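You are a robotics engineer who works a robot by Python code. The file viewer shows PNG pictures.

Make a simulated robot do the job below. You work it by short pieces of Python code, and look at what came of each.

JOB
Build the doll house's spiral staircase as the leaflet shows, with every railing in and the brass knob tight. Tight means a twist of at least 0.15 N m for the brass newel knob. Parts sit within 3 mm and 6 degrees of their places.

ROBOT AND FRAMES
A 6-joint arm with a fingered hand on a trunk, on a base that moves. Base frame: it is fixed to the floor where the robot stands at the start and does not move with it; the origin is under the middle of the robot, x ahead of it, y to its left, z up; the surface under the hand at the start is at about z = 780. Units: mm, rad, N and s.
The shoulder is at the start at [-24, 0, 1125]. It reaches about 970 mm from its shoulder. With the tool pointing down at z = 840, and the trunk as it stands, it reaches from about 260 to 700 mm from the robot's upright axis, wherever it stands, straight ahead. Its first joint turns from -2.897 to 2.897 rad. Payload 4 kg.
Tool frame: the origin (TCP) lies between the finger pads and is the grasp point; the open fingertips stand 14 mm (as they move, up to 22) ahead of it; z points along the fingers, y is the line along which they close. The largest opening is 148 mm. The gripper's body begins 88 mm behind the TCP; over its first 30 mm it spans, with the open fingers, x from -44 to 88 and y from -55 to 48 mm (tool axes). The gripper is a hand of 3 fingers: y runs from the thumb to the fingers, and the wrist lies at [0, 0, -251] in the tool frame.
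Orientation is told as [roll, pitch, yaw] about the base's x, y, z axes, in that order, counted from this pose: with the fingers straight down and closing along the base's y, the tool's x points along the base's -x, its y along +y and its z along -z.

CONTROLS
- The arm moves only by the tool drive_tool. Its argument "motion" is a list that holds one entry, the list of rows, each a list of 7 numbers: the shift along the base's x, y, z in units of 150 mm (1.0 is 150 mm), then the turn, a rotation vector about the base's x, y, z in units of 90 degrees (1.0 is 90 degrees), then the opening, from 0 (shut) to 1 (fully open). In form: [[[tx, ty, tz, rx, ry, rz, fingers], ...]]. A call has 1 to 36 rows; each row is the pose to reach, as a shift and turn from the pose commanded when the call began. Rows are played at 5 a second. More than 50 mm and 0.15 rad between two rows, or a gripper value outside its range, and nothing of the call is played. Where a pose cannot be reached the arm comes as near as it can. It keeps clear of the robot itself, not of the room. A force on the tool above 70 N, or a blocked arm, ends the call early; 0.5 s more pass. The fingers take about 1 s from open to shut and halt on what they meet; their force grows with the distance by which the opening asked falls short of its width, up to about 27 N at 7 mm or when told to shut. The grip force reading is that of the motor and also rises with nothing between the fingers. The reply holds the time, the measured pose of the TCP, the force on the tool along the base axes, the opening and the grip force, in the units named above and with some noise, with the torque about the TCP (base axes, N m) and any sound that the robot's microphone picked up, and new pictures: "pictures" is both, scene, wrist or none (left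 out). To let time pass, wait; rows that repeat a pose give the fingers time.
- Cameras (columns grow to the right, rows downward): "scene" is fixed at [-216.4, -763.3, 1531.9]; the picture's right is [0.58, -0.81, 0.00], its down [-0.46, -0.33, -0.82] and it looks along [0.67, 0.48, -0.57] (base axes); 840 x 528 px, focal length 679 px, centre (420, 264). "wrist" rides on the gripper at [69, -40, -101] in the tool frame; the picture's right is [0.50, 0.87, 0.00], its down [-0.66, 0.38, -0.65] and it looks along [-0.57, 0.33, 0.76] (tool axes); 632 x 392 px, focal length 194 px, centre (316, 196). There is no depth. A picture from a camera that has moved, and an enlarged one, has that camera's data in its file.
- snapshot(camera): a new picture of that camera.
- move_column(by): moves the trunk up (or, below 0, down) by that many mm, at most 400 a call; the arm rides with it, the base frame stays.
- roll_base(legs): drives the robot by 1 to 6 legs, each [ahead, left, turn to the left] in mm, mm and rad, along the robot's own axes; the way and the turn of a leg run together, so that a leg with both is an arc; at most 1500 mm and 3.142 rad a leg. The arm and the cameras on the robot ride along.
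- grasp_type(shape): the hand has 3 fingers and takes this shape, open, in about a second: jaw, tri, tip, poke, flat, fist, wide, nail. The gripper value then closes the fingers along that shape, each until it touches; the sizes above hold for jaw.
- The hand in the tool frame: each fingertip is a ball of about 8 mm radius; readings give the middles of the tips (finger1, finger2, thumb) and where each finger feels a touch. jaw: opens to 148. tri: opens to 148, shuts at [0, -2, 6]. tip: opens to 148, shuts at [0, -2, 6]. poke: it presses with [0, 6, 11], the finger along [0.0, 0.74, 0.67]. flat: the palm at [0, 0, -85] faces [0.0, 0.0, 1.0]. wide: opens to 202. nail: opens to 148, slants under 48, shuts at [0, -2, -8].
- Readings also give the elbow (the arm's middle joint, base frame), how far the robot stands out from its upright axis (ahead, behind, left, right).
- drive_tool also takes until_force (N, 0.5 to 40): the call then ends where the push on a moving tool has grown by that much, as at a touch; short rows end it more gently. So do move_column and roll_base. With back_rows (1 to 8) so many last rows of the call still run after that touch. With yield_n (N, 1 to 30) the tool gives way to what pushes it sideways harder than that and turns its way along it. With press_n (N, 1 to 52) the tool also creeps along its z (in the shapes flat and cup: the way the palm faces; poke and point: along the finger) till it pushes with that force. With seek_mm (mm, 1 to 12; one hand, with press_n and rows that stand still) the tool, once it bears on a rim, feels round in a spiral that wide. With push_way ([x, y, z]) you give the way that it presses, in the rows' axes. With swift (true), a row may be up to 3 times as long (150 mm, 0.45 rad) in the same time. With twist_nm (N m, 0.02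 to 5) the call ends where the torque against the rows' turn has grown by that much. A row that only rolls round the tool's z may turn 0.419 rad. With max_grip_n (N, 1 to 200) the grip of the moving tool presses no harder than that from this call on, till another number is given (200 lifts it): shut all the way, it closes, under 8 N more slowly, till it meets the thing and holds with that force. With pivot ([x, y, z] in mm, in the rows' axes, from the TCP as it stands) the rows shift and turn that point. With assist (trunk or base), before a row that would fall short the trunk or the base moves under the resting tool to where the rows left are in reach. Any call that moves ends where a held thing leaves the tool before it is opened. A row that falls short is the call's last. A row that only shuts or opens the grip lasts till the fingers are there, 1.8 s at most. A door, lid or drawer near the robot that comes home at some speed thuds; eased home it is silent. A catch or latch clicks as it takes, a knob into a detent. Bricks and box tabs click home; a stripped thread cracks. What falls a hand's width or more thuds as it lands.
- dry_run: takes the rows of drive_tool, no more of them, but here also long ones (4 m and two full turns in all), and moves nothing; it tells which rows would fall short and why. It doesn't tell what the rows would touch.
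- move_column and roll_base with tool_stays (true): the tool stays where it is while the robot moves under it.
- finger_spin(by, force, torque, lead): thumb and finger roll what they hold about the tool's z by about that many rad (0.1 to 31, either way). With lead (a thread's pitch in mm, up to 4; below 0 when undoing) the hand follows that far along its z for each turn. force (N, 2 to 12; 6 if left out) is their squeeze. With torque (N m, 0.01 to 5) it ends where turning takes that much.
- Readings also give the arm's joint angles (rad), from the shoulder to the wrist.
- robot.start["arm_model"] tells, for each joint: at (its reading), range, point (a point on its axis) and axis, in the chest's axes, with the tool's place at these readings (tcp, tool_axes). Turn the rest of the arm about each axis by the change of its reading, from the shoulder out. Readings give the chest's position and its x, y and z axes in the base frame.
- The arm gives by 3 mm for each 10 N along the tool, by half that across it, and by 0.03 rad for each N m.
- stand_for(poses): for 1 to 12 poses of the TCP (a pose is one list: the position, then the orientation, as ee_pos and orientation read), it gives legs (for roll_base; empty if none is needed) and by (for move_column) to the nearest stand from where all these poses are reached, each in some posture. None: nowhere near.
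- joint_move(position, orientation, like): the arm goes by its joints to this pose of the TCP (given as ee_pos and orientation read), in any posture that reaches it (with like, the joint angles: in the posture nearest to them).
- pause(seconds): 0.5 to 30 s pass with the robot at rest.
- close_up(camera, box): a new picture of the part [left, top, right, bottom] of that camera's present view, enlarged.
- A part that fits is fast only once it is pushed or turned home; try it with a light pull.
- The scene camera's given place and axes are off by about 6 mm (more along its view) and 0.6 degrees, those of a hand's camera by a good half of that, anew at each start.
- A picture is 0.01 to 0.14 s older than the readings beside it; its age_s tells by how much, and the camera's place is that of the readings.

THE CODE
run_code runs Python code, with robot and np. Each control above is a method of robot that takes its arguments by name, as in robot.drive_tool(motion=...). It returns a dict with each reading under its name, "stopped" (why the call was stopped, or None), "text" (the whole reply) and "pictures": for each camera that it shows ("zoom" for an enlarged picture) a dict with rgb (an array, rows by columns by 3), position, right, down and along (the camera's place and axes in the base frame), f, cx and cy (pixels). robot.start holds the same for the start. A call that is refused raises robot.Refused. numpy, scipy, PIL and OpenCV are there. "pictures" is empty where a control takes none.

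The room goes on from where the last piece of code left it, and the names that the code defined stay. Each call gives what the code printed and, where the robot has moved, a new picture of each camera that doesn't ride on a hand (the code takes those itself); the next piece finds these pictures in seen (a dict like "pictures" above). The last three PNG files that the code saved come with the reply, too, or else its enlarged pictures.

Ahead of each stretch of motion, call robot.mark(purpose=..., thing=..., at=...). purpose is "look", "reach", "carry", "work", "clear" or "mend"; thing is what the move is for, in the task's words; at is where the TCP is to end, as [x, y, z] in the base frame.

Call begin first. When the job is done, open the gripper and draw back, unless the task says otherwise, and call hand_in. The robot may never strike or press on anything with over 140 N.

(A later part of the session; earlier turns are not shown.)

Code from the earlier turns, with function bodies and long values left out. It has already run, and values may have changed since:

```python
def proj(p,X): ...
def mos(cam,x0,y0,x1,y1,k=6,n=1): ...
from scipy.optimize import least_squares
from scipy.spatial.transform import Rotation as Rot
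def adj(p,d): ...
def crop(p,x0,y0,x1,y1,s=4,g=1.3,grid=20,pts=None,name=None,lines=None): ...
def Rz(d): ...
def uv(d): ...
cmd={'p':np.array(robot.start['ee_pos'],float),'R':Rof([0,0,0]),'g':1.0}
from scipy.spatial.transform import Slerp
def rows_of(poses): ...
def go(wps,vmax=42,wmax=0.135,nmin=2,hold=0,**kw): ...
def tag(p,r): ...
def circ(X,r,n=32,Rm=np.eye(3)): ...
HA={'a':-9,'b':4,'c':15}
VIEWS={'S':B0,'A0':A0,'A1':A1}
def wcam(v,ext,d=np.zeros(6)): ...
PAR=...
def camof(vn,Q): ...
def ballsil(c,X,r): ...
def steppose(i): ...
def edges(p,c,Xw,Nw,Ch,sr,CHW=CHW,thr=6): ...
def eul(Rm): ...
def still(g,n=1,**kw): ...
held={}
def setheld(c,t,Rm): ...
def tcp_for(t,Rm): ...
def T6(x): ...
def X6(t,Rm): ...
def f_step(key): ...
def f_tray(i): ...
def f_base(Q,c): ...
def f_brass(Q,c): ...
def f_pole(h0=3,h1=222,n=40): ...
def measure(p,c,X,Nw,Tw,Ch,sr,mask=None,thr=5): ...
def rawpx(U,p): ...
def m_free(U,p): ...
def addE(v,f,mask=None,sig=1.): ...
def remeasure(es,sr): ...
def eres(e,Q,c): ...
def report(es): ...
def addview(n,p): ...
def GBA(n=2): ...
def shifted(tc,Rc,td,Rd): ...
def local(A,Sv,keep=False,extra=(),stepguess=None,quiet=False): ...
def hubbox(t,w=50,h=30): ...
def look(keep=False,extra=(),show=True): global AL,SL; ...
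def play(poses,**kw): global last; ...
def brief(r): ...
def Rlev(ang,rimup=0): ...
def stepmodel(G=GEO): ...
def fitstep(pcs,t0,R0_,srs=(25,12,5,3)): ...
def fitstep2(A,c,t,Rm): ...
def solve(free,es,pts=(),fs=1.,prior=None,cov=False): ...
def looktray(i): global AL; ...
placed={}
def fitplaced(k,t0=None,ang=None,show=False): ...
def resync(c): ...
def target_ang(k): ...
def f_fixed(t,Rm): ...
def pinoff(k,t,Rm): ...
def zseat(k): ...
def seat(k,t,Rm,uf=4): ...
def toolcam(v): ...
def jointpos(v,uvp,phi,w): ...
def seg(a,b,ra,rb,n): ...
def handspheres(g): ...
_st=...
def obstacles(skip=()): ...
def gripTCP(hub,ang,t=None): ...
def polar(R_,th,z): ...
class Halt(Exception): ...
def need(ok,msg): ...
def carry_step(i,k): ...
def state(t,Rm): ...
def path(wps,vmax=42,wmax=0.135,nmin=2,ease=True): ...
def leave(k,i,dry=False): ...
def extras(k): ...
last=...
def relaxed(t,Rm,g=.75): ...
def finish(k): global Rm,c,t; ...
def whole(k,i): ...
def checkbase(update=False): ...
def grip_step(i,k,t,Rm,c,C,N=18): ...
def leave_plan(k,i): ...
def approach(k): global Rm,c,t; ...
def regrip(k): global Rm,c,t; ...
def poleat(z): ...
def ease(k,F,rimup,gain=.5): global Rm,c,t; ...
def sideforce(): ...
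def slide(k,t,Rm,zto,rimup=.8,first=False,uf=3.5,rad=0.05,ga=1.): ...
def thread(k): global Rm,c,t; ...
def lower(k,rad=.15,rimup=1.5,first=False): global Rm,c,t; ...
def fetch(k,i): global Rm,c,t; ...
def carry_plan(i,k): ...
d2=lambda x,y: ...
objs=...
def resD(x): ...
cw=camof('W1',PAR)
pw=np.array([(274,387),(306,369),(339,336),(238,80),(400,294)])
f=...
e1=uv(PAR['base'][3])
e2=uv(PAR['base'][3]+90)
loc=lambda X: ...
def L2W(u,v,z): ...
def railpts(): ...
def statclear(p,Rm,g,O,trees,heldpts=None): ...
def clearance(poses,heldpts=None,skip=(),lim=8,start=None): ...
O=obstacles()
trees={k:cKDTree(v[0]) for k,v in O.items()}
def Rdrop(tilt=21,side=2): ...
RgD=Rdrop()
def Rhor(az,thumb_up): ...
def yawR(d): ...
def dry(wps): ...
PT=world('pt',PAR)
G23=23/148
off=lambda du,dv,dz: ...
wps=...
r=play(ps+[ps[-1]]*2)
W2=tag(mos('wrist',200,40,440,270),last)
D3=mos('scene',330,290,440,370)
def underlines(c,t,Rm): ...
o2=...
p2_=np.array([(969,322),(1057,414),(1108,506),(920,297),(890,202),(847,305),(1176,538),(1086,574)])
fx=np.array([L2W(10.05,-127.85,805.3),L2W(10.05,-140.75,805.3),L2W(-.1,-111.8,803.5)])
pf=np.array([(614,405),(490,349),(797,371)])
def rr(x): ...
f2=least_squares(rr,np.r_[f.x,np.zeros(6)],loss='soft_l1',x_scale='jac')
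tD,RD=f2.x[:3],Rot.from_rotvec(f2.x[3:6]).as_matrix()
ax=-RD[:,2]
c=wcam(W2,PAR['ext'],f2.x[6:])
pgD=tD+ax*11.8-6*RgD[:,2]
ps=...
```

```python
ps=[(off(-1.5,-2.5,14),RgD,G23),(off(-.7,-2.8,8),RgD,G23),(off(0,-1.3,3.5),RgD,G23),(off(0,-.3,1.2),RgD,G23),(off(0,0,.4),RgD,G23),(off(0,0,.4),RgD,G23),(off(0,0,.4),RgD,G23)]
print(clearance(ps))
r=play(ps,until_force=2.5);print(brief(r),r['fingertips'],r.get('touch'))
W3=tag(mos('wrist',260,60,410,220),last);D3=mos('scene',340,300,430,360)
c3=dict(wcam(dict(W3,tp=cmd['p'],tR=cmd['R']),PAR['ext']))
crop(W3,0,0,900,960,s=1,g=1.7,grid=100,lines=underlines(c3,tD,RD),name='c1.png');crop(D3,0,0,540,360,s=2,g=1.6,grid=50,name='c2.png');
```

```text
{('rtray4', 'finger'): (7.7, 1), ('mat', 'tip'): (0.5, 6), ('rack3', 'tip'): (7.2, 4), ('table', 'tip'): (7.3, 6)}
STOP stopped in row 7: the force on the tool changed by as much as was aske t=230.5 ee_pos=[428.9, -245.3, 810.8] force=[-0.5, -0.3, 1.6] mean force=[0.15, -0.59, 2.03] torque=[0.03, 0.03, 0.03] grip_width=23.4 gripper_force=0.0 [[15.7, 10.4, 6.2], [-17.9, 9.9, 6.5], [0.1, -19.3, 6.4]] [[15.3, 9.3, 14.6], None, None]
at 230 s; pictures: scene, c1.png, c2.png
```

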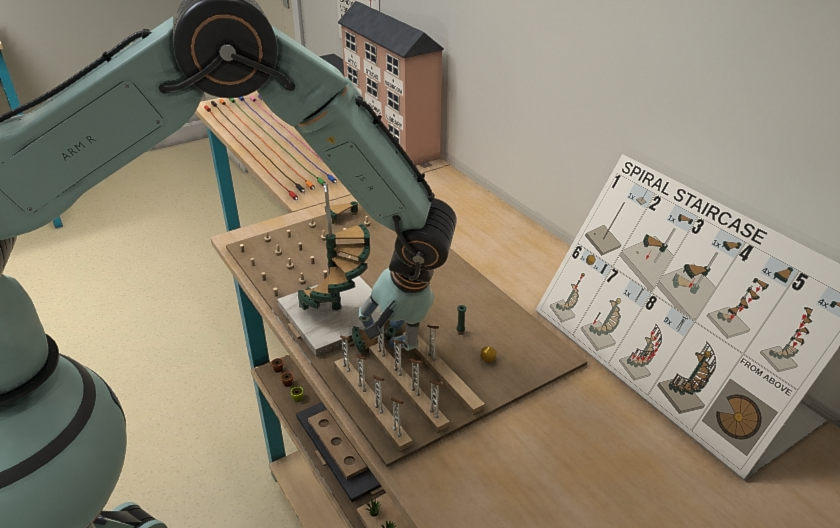

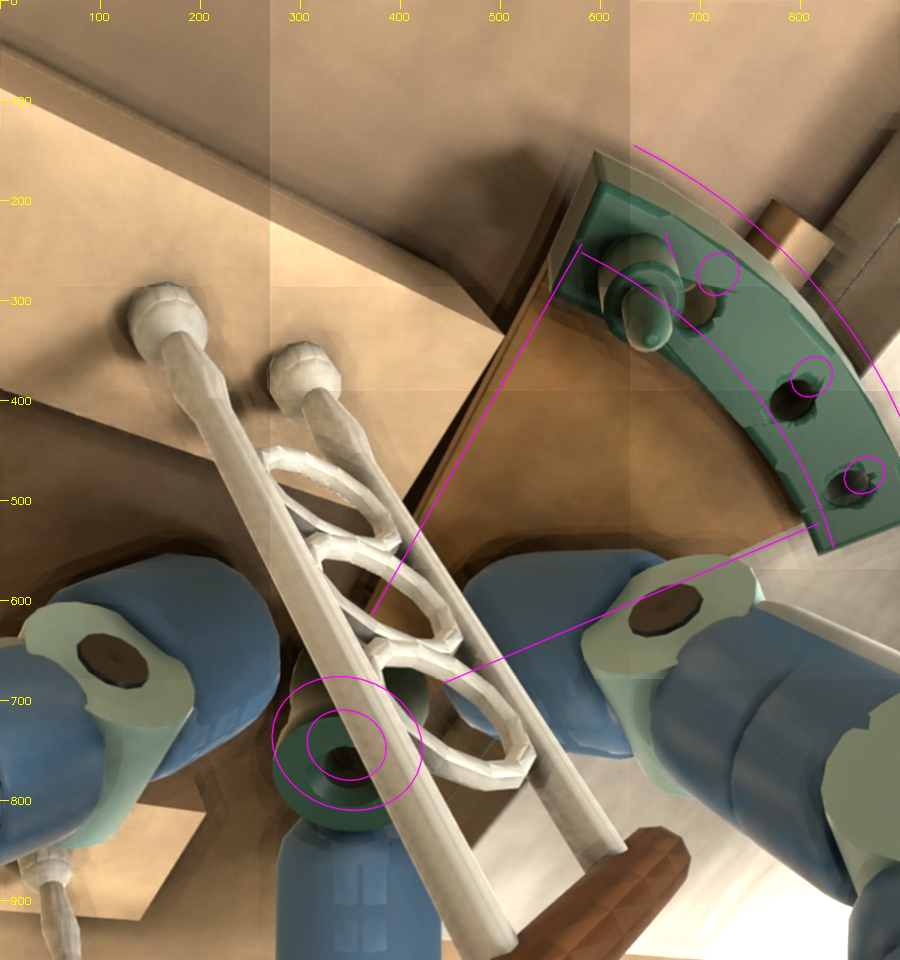

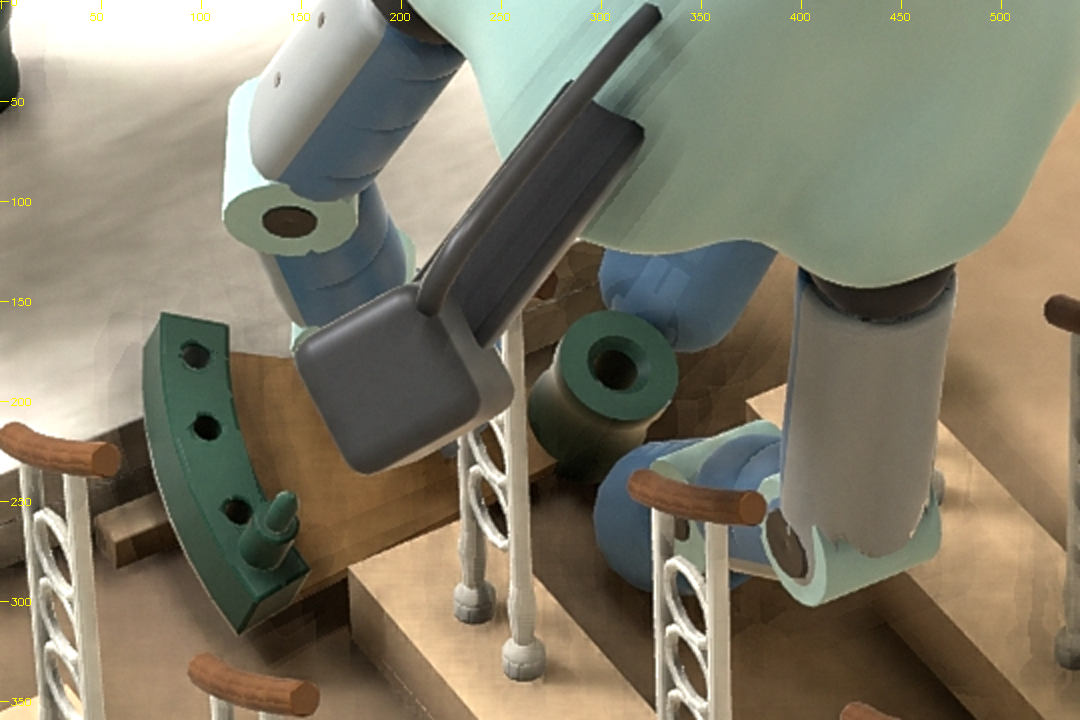

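```python
cs3=adj(D3,PAR['dS'])
oS=np.array([56.8*uv(15)+[0,0,-9.7],56.8*uv(4)+[0,0,-9.7],56.8*uv(-9)+[0,0,-9.7],[0,0,-17.9],61.4*uv(21)+[0,0,-9.7],52.3*uv(21)+[0,0,-9.7],52.3*uv(-21)+[0,0,-9.7],61.4*uv(-21)+[0,0,0]])
pS=np.array([d2(*q) for q in[(195,355),(205,427),(236,510),(618,366),(162,313),(229,326),(308,569),(239,632)]])
oW=np.array([56.8*uv(4)+[0,0,-9.7],56.8*uv(15)+[0,0,-9.7],52.3*uv(21)+[0,0,-9.7],52.3*uv(-21)+[0,0,-9.7],61.4*uv(-21),[0,0,-17.9]]);pW=np.array([(793,400),(848,488),(820,554),(552,291),(595,151),(347,768)])
pf=np.array([(305,378),(168,322),(504,336)])
def rr(x):
    c=wcam(W3,PAR['ext'],x[6:]);Rq=Rot.from_rotvec(x[3:6]).as_matrix()
    return np.r_[(proj(cs3,oS@Rq.T+x[:3])-pS).ravel()/.7,(proj(c,oW@Rq.T+x[:3])-pW).ravel()/2,(proj(c,fx)-pf).ravel()/3,x[6:]/[1,1,1,.004,.004,.004]]
f3=least_squares(rr,np.r_[f2.x[:6],np.zeros(6)],loss='soft_l1',x_scale='jac');print(f3.fun.round(1),f3.x[6:])
t3,R3=f3.x[:3],Rot.from_rotvec(f3.x[3:6]).as_matrix();c=wcam(W3,PAR['ext'],f3.x[6:])
tips=np.array(last['fingertips'])@c['tR'].T+c['tp'];l=(tips-t3)@R3
print('tilt',np.degrees(np.arccos(-R3[2,2])),'rel',np.degrees(np.arccos(R3[:,2]@c['tR'][:,2])),np.hypot(l[:,0],l[:,1]).round(1),(-l[:,2]).round(1),np.degrees(np.arctan2(l[:,1],l[:,0])).round(0))
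```

```text
[-0.   0.7  0.4  0.2  0.9  0.6 -0.4  0.3  0.3 -1.2 -0.8 -1.3  1.2 -0.6 -1.2  1.5  0.2 -0.4 -0.4 -0.4 -1.4  0.   0.6  0.7  0.9 -0.4  0.1  1.3 -0.2  0.5 -0.2
  0.6 -0.4 -2.4  1.7 -1.   1.  -0.5  0.   0.4] [ 1.66367316 -0.9695514   0.96186942 -0.0019929   0.00015331  0.00151526]
tilt 25.891953511981043 rel 6.841545639299846 [20.7 17.6 20.3] [11.7 14.9 14.9] [ 17. 139. -92.]
at 230 s; pictures: none, as the robot has not moved
```

```python
resync(c)
r=still(0,1,max_grip_n=18);print(brief(r),r['fingertips'],r.get('touch'))
W3=tag(mos('wrist',260,60,440,220),last);D3=mos('scene',340,300,430,360)
crop(W3,0,0,1080,960,s=1,g=1.7,grid=100,name='c1.png');crop(D3,0,0,540,360,s=2,g=1.6,grid=50,name='c2.png');
```

```text
t=232.0 ee_pos=[429.7, -246.2, 811.0] force=[-0.1, 0.6, 0.3] mean force=[0.11, -0.11, 0.6] torque=[0.0, -0.01, 0.03] grip_width=13.7 gripper_force=14.2 [[9.7, 5.3, 5.4], [-13.0, 9.0, 6.9], [0.5, -13.1, 5.1]] [[5.0, 2.9, 5.4], [-8.6, 5.2, 6.4], [-0.9, -8.5, 4.7]]
at 232 s; pictures: scene, c1.png, c2.png
```

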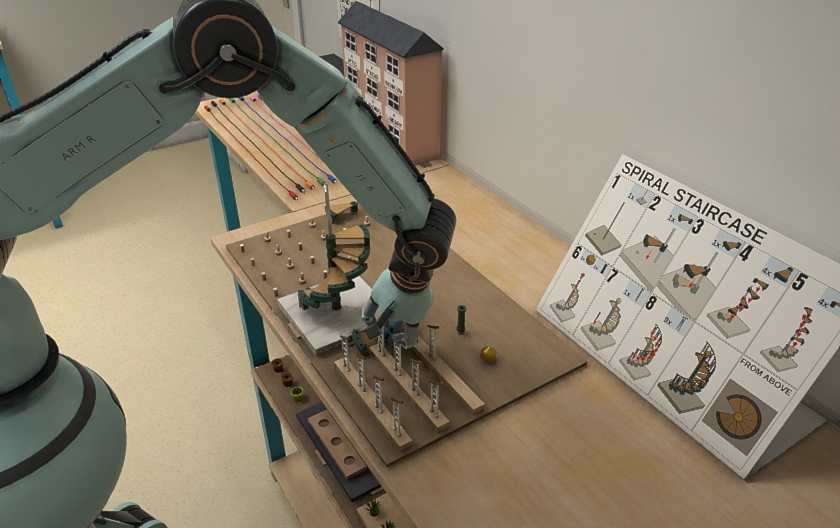

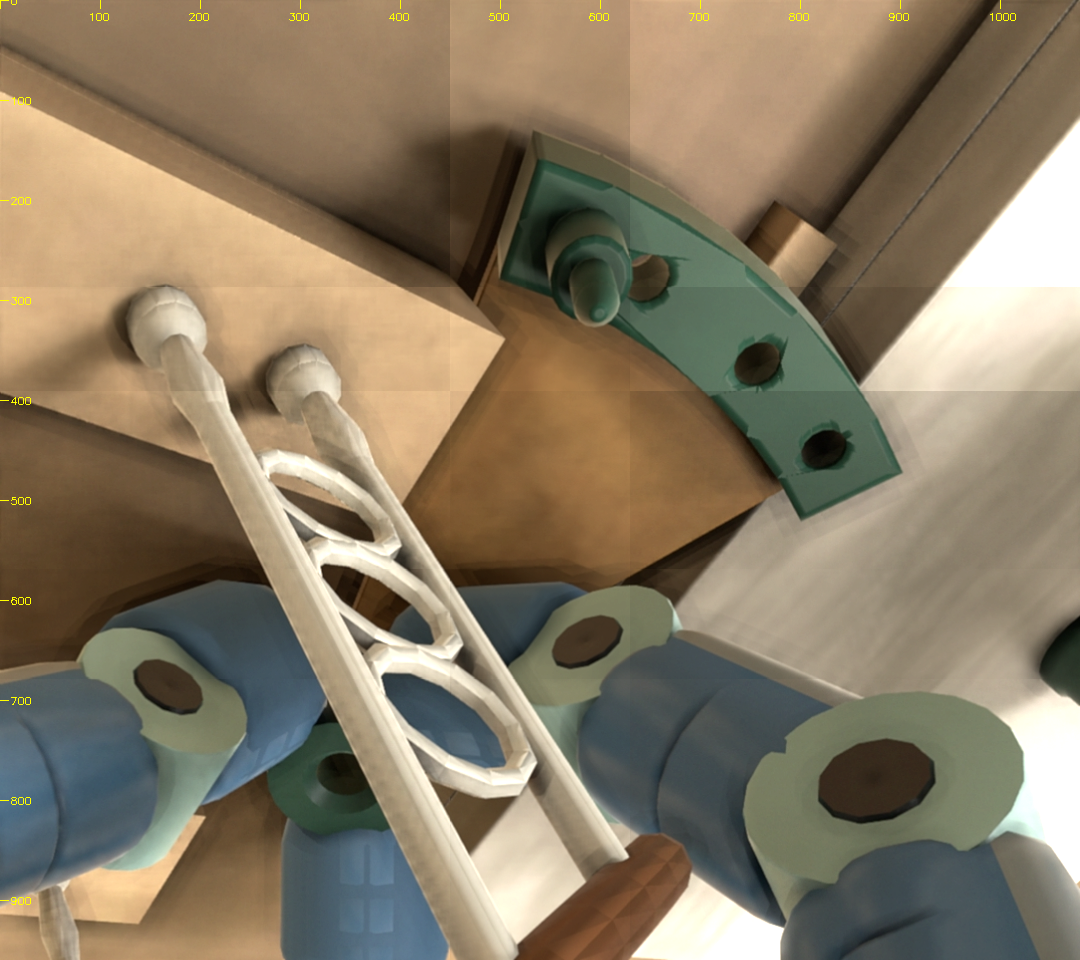

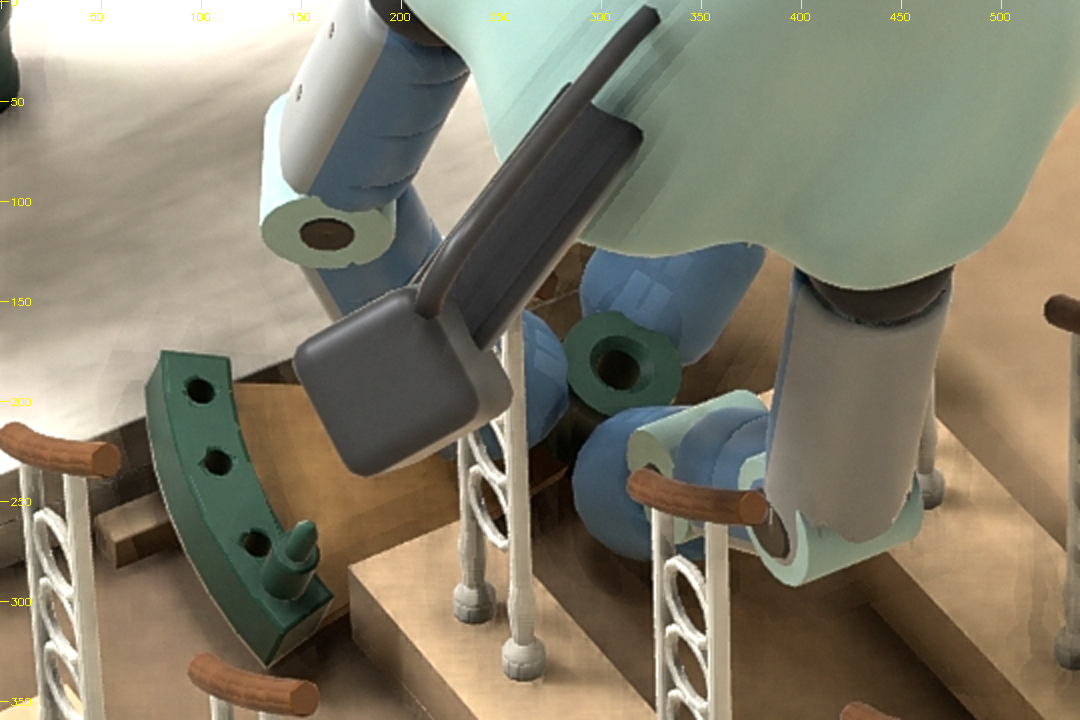

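```python
cs3=adj(D3,PAR['dS'])
pS=np.array([d2(*q) for q in[(198,390),(215,461),(257,542),(621,366),(162,351),(230,359),(331,596),(267,666)]])
oW=np.array([56.8*uv(4)+[0,0,-9.7],56.8*uv(15)+[0,0,-9.7],52.3*uv(21)+[0,0,-9.7],61.4*uv(21)+[0,0,-9.7],52.3*uv(-21)+[0,0,-9.7],61.4*uv(-21)]);pW=np.array([(757,363),(824,449),(802,520),(902,471),(501,279),(534,130)])
pf=np.array([(305,381),(167,324),(504,338)])
f3=least_squares(rr,f3.x,loss='soft_l1',x_scale='jac');print(f3.fun.round(1),f3.x[6:])
t3,R3=f3.x[:3],Rot.from_rotvec(f3.x[3:6]).as_matrix();c=wcam(W3,PAR['ext'],f3.x[6:]);setheld(c,t3,R3);resync(c);held['g']=16/148
tips=np.array(last['fingertips'])@c['tR'].T+c['tp'];l=(tips-t3)@R3
print('tilt',np.degrees(np.arccos(-R3[2,2])),'rel',np.degrees(np.arccos(R3[:,2]@c['tR'][:,2])),np.hypot(l[:,0],l[:,1]).round(1),(-l[:,2]).round(1),np.degrees(np.arctan2(l[:,1],l[:,0])).round(0))
print([loc(q) for q in np.array([61.4*uv(21),61.4*uv(-21),56.8*uv(-15)+[0,0,-26]])@R3.T+t3])
def Rupside(B): return Rz(B)@Rot.from_euler('x',180,degrees=True).as_matrix()
p0=cmd['p'].copy();Rc=cmd['R'].copy();of=lambda du,dv,dz:p0+du*e1+dv*e2+[0,0,dz]
pe,Re=tcp_for(PT+[0,0,6],Rupside(173))
wps=[(of(-.5,1,8),Rc,0),(of(-2,2.5,22),Rc,0),(of(-2,1,50),Rc,0),(of(-1,-4,85),Rc,0),(of(0,-20,160),Slerp([0,1],Rot.from_matrix([Rc,Re]))(.3).as_matrix(),0),tcp_for(PT+[-4,-75,28],Rupside(170))+(0,),tcp_for(PT+[0,-8,22],Rupside(173))+(0,),(pe,Re,0)]
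ps=[wps[0],wps[1]];c0=dict(cmd);cmd['p']=wps[1][0];ps+=path(wps[2:],vmax=32);cmd.update(c0)
print(len(ps),clearance(ps,_st,lim=10));print(robot.dry_run(motion=[rows_of(ps)])['text'][:100])
```

```text
[ 0.7  1.2  1.2  0.9 -0.4  0.8 -0.6 -0.2  0.2 -0.9 -1.  -1.5  1.9 -1.3 -0.4  0.   1.1  0.1  0.3 -0.5 -0.4 -0.5 -1.3  0.8  0.1 -0.4  0.1  0.  -0.2  1.2 -0.1
  1.7 -0.1 -1.6  0.8  0.1  0.  -0.4  0.3  0.3] [ 0.79784298  0.13489715  0.00360326 -0.00170326  0.00104767  0.00118409]
tilt 24.145194209811674 rel 5.418001350900803 [13.4 13.5 13.8] [11.9 12.3 13.6] [ 17. 135. -81.]
[array([ -9.3, -73.1, 811. ]), array([ -13.7, -113.6,  794.2]), array([  -7.4, -117.1,  820.4])]
16 {('base', 'tip'): (9.3, 0), ('base', 'held'): (6.3, 0), ('mat', 'tip'): (9.5, 0), ('mat', 'held'): (9.8, 0), ('rack2', 'held'): (3.0, 0), ('rack3', 'tip'): (9.6, 0), ('pole', 'held'): (8.0, 15)}
every row is in reach
fingertips at the last pose, as now bent (base frame): [[415.0, -129.0, 1063.0
at 232 s; pictures: scene
```

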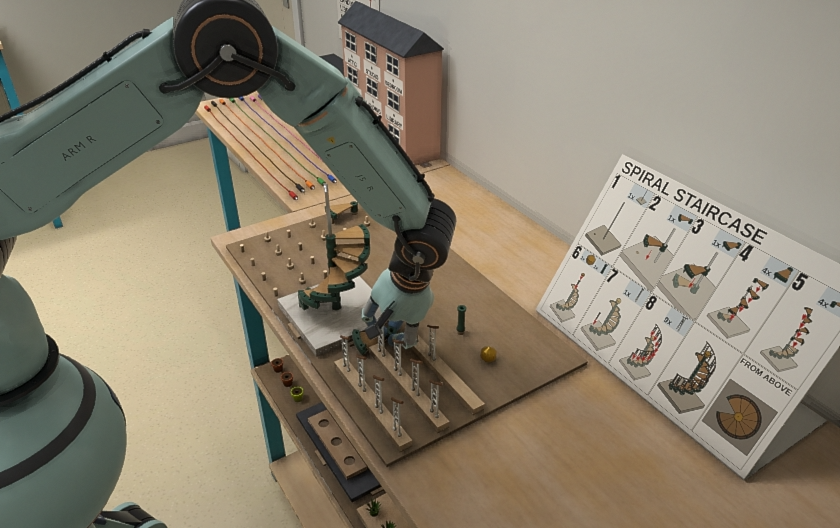

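```python
robot.mark(purpose='mend',thing='fallen step',at=list(map(float,pe)))
ps=[(of(-.2,.6,3),Rc,0)]+ps
r=play(ps+[ps[-1]]*2);print(brief(r))
def undermodel():
    Pn=[];Nn=[]
    def add(p,n): Pn.append(p);Nn.append(n)
    for a_ in np.arange(0,360,15): add(3.1*uv(a_)+[0,0,-16.6],uv(a_));add(8.35*uv(a_)+[0,0,-17.9],uv(a_))
    for h in(4,15):
        for a_ in np.arange(0,360,24): add(56.8*uv(h)+1.77*uv(a_)+[0,0,-9.7],uv(a_))
    for a_ in np.linspace(-8,20,16): add(52.3*uv(a_)+[0,0,-9.7],uv(a_));add(61.4*uv(a_)+[0,0,-9.7],uv(a_))
    for s in(-1,1):
        for r_ in np.linspace(14,46,14): add(r_*uv(s*16.8)+3.8*uv(s*106.8)+[0,0,-2.2],uv(s*106.8))
        for r_ in np.linspace(53.5,60.3,5): add(r_*uv(s*21)+[0,0,-9.7],uv(s*111))
    Pn=np.array(Pn);Nn=np.array(Nn);return Pn,Nn,np.cross(Nn,[0,0,1.]),np.full(len(Pn),-1)
UM=undermodel()
W4=tag(mos('wrist',220,0,440,230),last);S4b=mos('scene',280,150,380,215)
c=wcam(W4,PAR['ext']);t=c['tp']+c['tR']@held['t'];Rm=c['tR']@held['R'];cs4=adj(S4b,PAR['dS'])
crop(W4,300,0,1320,1380,s=1,g=1.6,grid=100,lines=underlines(c,t,Rm),name='c1.png');crop(S4b,0,0,600,390,s=2,g=1.7,grid=50,lines=underlines(cs4,t,Rm),name='c2.png');
```

```text
t=235.9 ee_pos=[423.6, -132.5, 1068.6] force=[0.0, 0.3, 0.1] mean force=[-0.26, 0.42, 0.07] torque=[-0.01, 0.0, -0.01] grip_width=12.7 gripper_force=17.8
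at 236 s; pictures: scene, c1.png, c2.png
```

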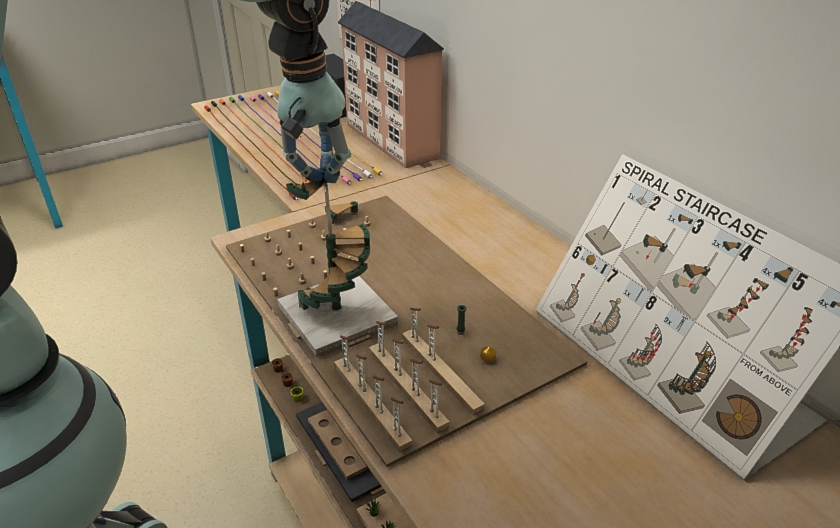

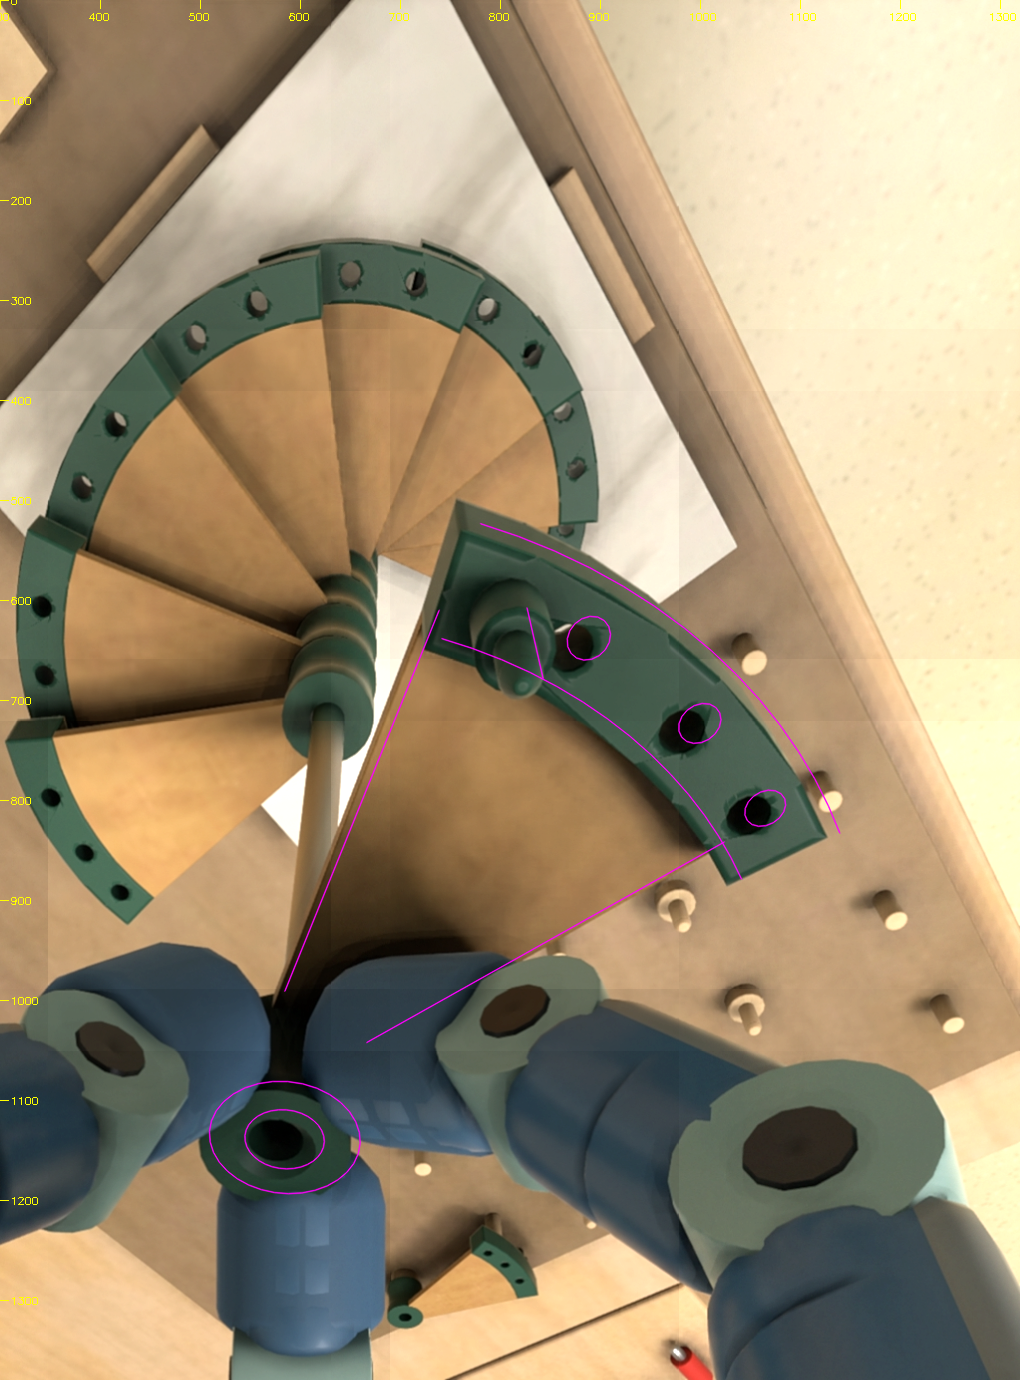

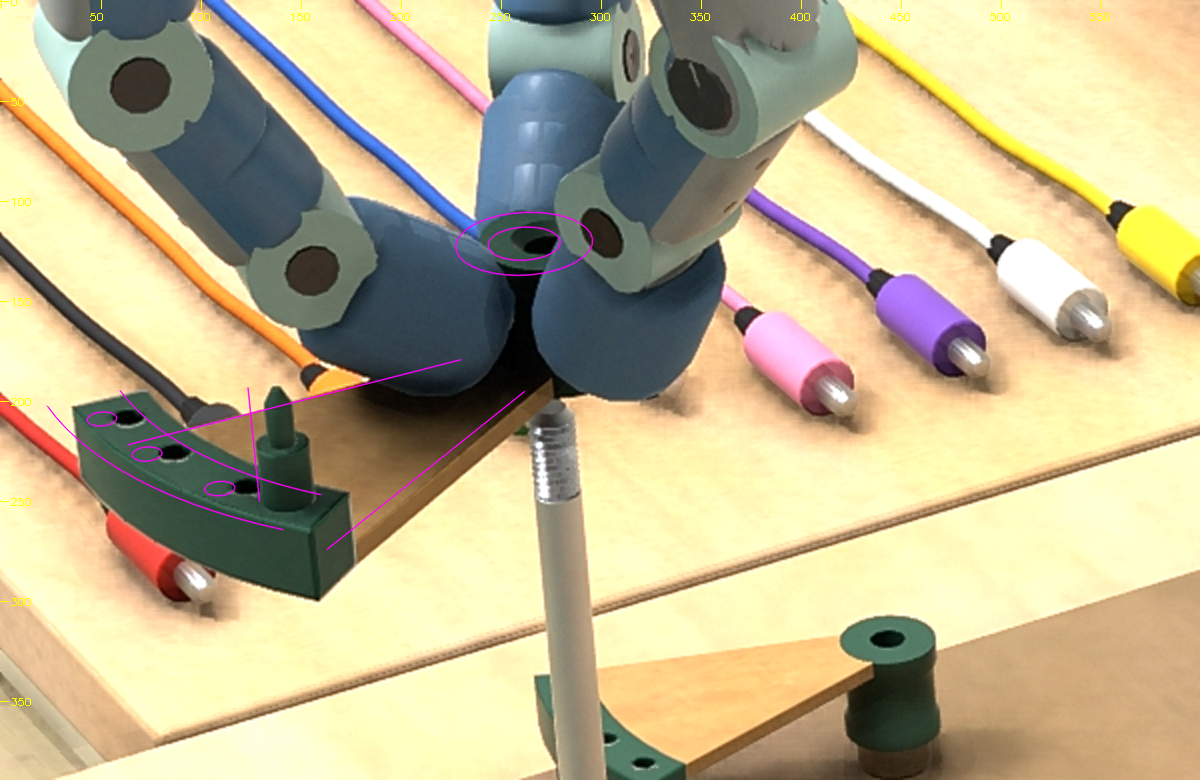

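```python
def f_under(key,R0_):
    def f(Q,c):
        x=Q[key];Rm=Rot.from_rotvec(x[3:]).as_matrix()@R0_;return UM[0]@Rm.T+x[:3],UM[1]@Rm.T,UM[2]@Rm.T,UM[3]
    return f
def fixcam(A,steps,mask=None,name='tmpW',srs=(14,7,3)):
    addview(name,A);es=[dict(v=name,f=f_base,mask=mask,sig=1.)]+[dict(v=name,f=f_fixed(*placed[j]),mask=mask,sig=1.) for j in steps]
    for sr in srs: remeasure(es,sr);solve(['d'+name],es,fs=max(1,sr/4))
    report(es);return es
def fitunder(A,Sv,t,Rm,es,srs=(4,3,3)):
    addview('tmpS',Sv);PAR['tmpH']=np.r_[t,0,0,0];fu=f_under('tmpH',Rm)
    es=es+[dict(v='tmpW',f=fu,mask=None,sig=1.),dict(v='tmpS',f=fu,mask=None,sig=1.)]
    for sr in srs: remeasure(es,sr);sd=solve(['dtmpW','tmpH'],es,fs=max(1,sr/4))
    report(es[-2:]);x=PAR.pop('tmpH');t,Rm=x[:3],Rot.from_rotvec(x[3:]).as_matrix()@Rm;c=camof('tmpW',PAR);cs=camof('tmpS',PAR)
    del VIEWS['tmpS'],VIEWS['tmpW'],PAR['dtmpW'];setheld(c,t,Rm)
    zu=Rm[:,2]*np.sign(Rm[2,2]);print(' top-face centre-pole',(t-poleat(t[2]))[:2].round(2),'z',t[2].round(2),'axis tilt',np.degrees(zu[:2]).round(2),'ang',np.degrees(np.arctan2(Rm[1,0],Rm[0,0])).round(1)%360,'sd',sd['tmpH'][:3].round(2))
    return t,Rm,c,cs
es=fixcam(W4,(2,3,4,5,6,7));c=camof('tmpW',PAR)
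cor=lambda R_,s,z:R_*uv(21*s)+[0,0,z]
oW=np.array([cor(61.4,-1,0),cor(52.3,-1,-9.7),cor(61.4,1,-9.7),cor(52.3,1,-9.7),56.8*uv(4)+[0,0,-9.7],56.8*uv(15)+[0,0,-9.7],[0,0,-16.6]]);pW=np.array([(756,500),(724,648),(1127,837),(1028,885),(986,731),(1049,815),(577,1139)])
oS=np.array([56.8*uv(15)+[0,0,-9.7],56.8*uv(4)+[0,0,-9.7],cor(61.4,1,-9.7),cor(52.3,1,-9.7),cor(52.3,-1,-9.7),cor(61.4,-1,0)]);pS=np.array([d2(*q) for q in[(127,417),(173,452),(73,408),(148,391),(349,492),(318,600)]])
def pnp(t,Rm,L):
    f=least_squares(lambda x:np.concatenate([(proj(c_,o@(Rot.from_rotvec(x[3:]).as_matrix()@Rm).T+x[:3])-p_).ravel() for c_,o,p_ in L]),np.r_[t,0,0,0],loss='soft_l1',x_scale='jac');print(f.fun.round(1))
    return f.x[:3],Rot.from_rotvec(f.x[3:]).as_matrix()@Rm
t,Rm=pnp(t,Rm,[(c,oW,pW),(cs4,oS,pS)]);print(t-PT,np.degrees(-Rm[:2,2]))
t,Rm,c,cs4=fitunder(W4,S4b,t,Rm,es);resync(c)
crop(W4,450,450,1200,1250,s=1,g=1.6,grid=100,lines=underlines(c,t,Rm),name='c1.png');crop(S4b,0,50,400,320,s=3,g=1.7,grid=50,lines=underlines(cs4,t,Rm),name='c2.png');
```

```text
tmpW f_base 48/51 rms 0.76;  tmpW f_fixed 30/39 rms 0.44;  tmpW f_fixed 43/51 rms 0.66;  tmpW f_fixed 39/58 rms 0.62;  tmpW f_fixed 49/58 rms 0.67;  tmpW f_fixed 41/56 rms 0.59;  tmpW f_fixed 84/135 rms 0.56;
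[ 0.5  0.1  0.6  0.6 -1.3  0.7  0.4 -0.6 -2.4 -0.6  1.6 -1.1 -0.2 -0.   0.7  0.4  0.5  0.2  0.3 -1.5 -0.9 -0.8 -0.   0.1  0.3 -0.5]
[ 0.68492099 -1.56431456  5.17966832] [ 0.4974285  -0.15223935]
  tmpW f_under 86/99 rms 0.61;  tmpS f_under 73/113 rms 0.68;
 top-face centre-pole [ 0.42 -1.47] z 1051.47 axis tilt [-0.43 -0.96] ang 173.6 sd [0.08 0.07 0.08]
at 236 s; pictures: c1.png, c2.png
```

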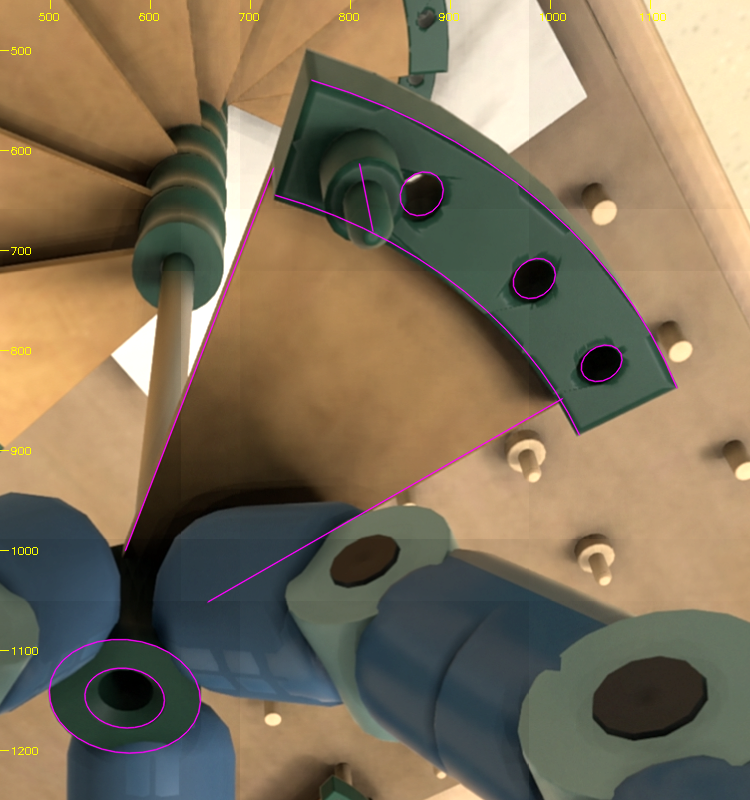

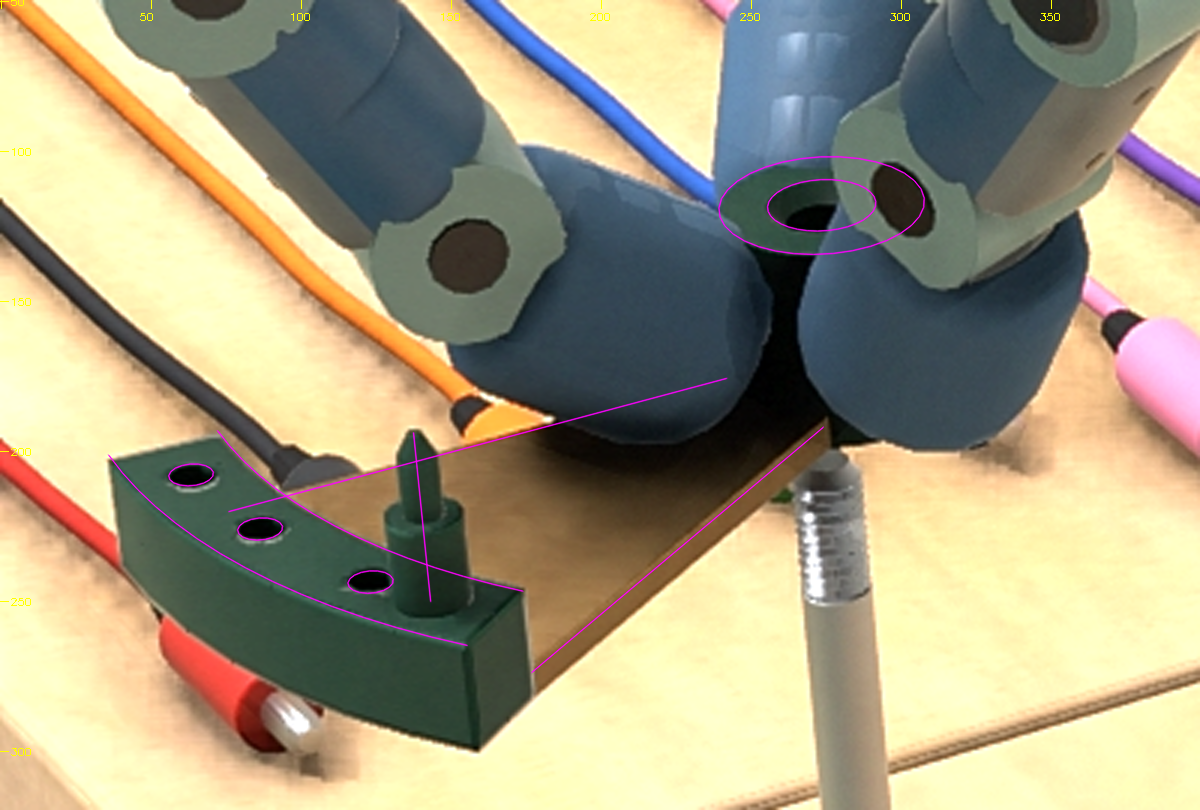

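```python
def looku(steps=(2,3,4,5,6,7),guess=None,srs=(8,5,3,3)):
    global W4,S4b
    W4=tag(mos('wrist',220,0,440,230),last);S4b=mos('scene',280,150,380,215)
    es=fixcam(W4,steps);c=camof('tmpW',PAR)
    t,Rm,c,cs=fitunder(W4,S4b,*(guess or (c['tp']+c['tR']@held['t'],c['tR']@held['R'])),es,srs=srs);resync(c)
    crop(W4,450,450,1200,1250,s=1,g=1.6,grid=100,lines=underlines(c,t,Rm),name='c1.png');crop(S4b,0,50,400,350,s=2,g=1.7,grid=50,lines=underlines(cs,t,Rm),name='c2.png');return t,Rm,c
Rd=Slerp([0,1],Rot.from_matrix([Rm,Rupside(173.6)]))(.6).as_matrix()
p2,R2=shifted(t,Rm,.1*t+.9*poleat(t[2])+[0,0,-(t[2]-PT[2]-1.8)],Rd)
r=go([(p2,R2,0)],nmin=2,hold=2);print(brief(r))
t,Rm,c=looku()
try:
    need(np.linalg.norm((t-poleat(t[2]))[:2])<1.1,'offset')
    p2,R2=shifted(t,Rm,.2*t+.8*poleat(t[2]),Rm);dz=t[2]-(PT[2]-25)
    r=play([(p2+[0,0,-z],R2,0) for z in(0,.5,2,4,7,11,15,19,23,dz,dz,dz)],until_force=2.5);print(brief(r))
    t,Rm,c=looku()
except Halt as e: print('HALT',e)
```

```text
t=236.8 ee_pos=[423.4, -132.0, 1064.3] force=[-0.2, -0.5, -1.2] mean force=[-0.03, -0.12, -0.17] torque=[0.0, -0.02, 0.03] grip_width=12.8 gripper_force=18.5
  tmpW f_base 23/34 rms 0.77;  tmpW f_fixed 31/44 rms 0.52;  tmpW f_fixed 41/52 rms 0.60;  tmpW f_fixed 41/59 rms 0.72;  tmpW f_fixed 43/62 rms 0.57;  tmpW f_fixed 41/60 rms 0.64;  tmpW f_fixed 94/142 rms 0.73;
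  tmpW f_under 82/98 rms 0.57;  tmpS f_under 87/118 rms 0.75;
 top-face centre-pole [0.27 0.22] z 1047.0 axis tilt [-0.32 -0.4 ] ang 172.3 sd [0.08 0.07 0.08]
STOP stopped in row 6: the force on the tool changed by as much as was aske t=238.6 ee_pos=[423.9, -133.8, 1059.6] force=[0.4, -0.2, -0.2] torque=[0.02, 0.0, -0.01] grip_width=10.5 gripper_force=15.3
  tmpW f_base 32/46 rms 0.91;  tmpW f_fixed 36/42 rms 0.67;  tmpW f_fixed 44/54 rms 0.64;  tmpW f_fixed 35/57 rms 0.60;  tmpW f_fixed 45/64 rms 0.62;  tmpW f_fixed 38/53 rms 0.67;  tmpW f_fixed 88/135 rms 0.76;
  tmpW f_under 16/23 rms 0.60;  tmpS f_under 32/47 rms 0.78;
 top-face centre-pole [ 0.78 -0.89] z 1043.7 axis tilt [-2.53  2.43] ang 170.1 sd [0.11 0.13 0.12]
at 239 s; pictures: scene, c1.png, c2.png
```

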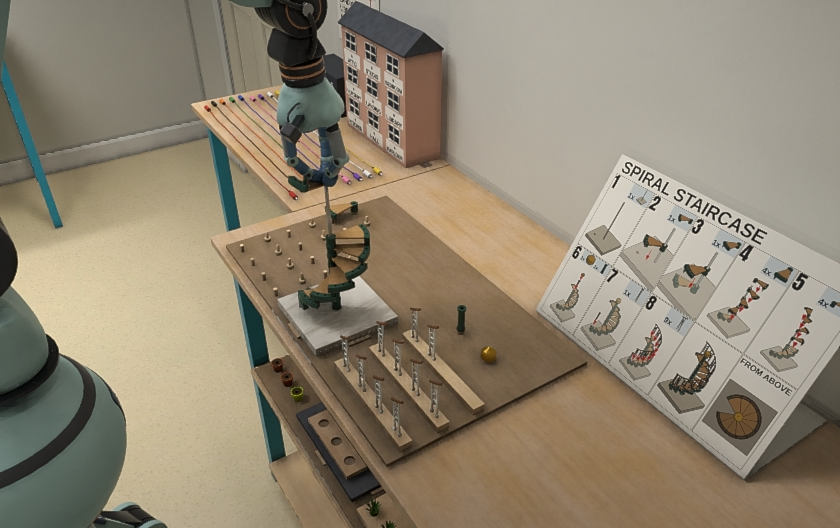

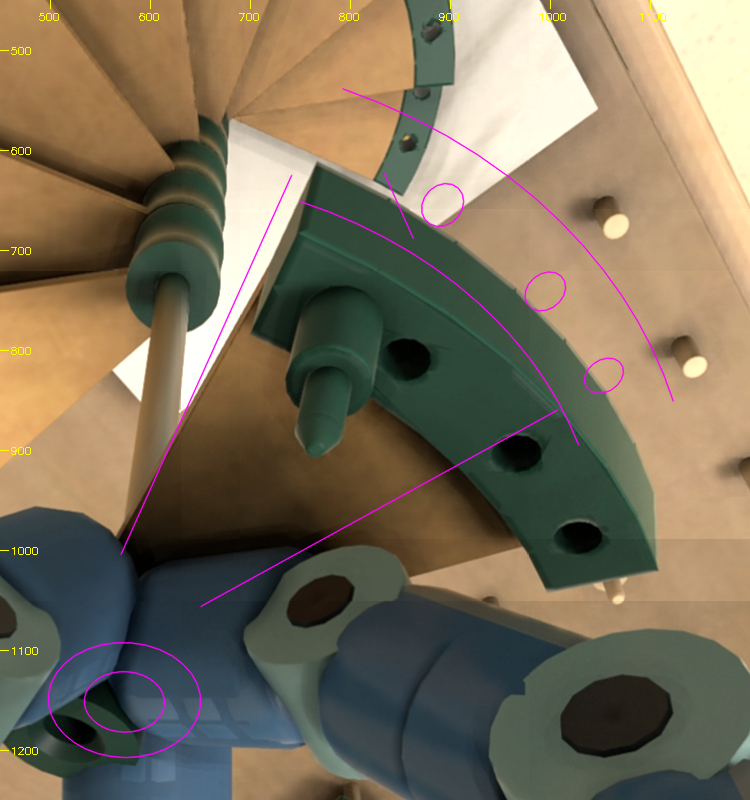

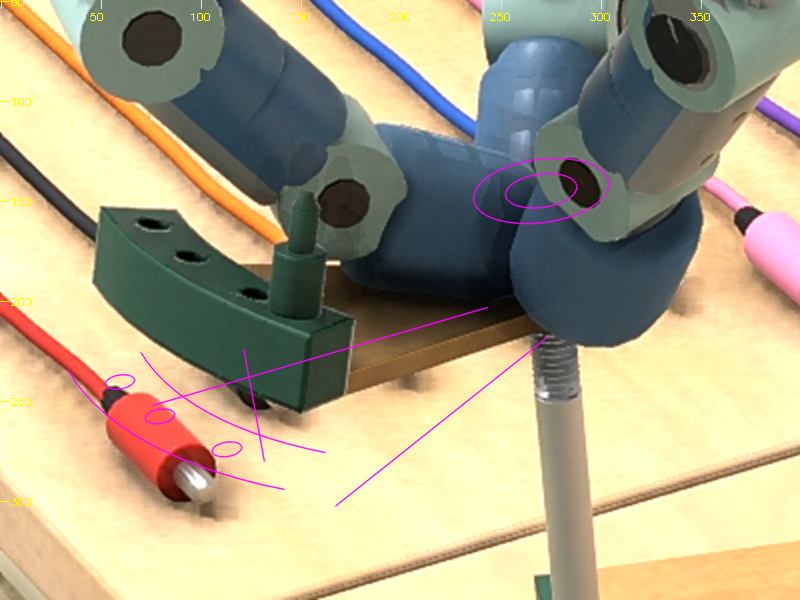

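```python
print(last['text'])
crop(W4,350,550,1200,1350,s=1,g=2.0,grid=50,name='c1.png');S4c=mos('scene',280,150,380,215,n=3);crop(S4c,20,60,380,300,s=4,g=2.4,grid=20,name='c2.png');
```

```text
t: 238.6
ee_pos: [423.9, -133.8, 1059.6]
orientation: [-0.041, -0.083, -0.035]
force: [0.4, -0.2, -0.2]
torque: [0.02, 0.0, -0.01]
grip_width: 10.5
gripper_force: 15.3
shape: jaw
fingertips: [[2.2, 3.2, 0.9], [-11.9, 6.4, 5.1], [0.2, -10.0, 3.6]]
touch: [[0.3, 1.3, 10.6], [-12.4, 2.7, 15.2], [-4.2, -10.2, 11.1]]
joint angles: [0.295, 0.15, 0.0, 1.897, 0.028, 0.88, -1.841]
elbow: [114.0, -22.8, 1476.5]
joints allow a turn about the tool's z of: [4.712, -1.047]
trunk travel left (down, up): [-275.0, 42.0]
robot x, y, heading: [-1.5, 1.8, -0.0]
stands out: [475.0, 278.0, 355.0, 260.0]
chest position: [-54.0, -0.1, 1128.7]
chest axes: [[0.9912, 0.0, -0.1323], [0.0, 1.0, 0.0], [0.1323, 0.0, 0.9912]]
stopped in row 6: the force on the tool changed by as much as was asked; the commanded pose now lies on the row's line, as far along as the tool got
at 239 s; pictures: c1.png, c2.png
```

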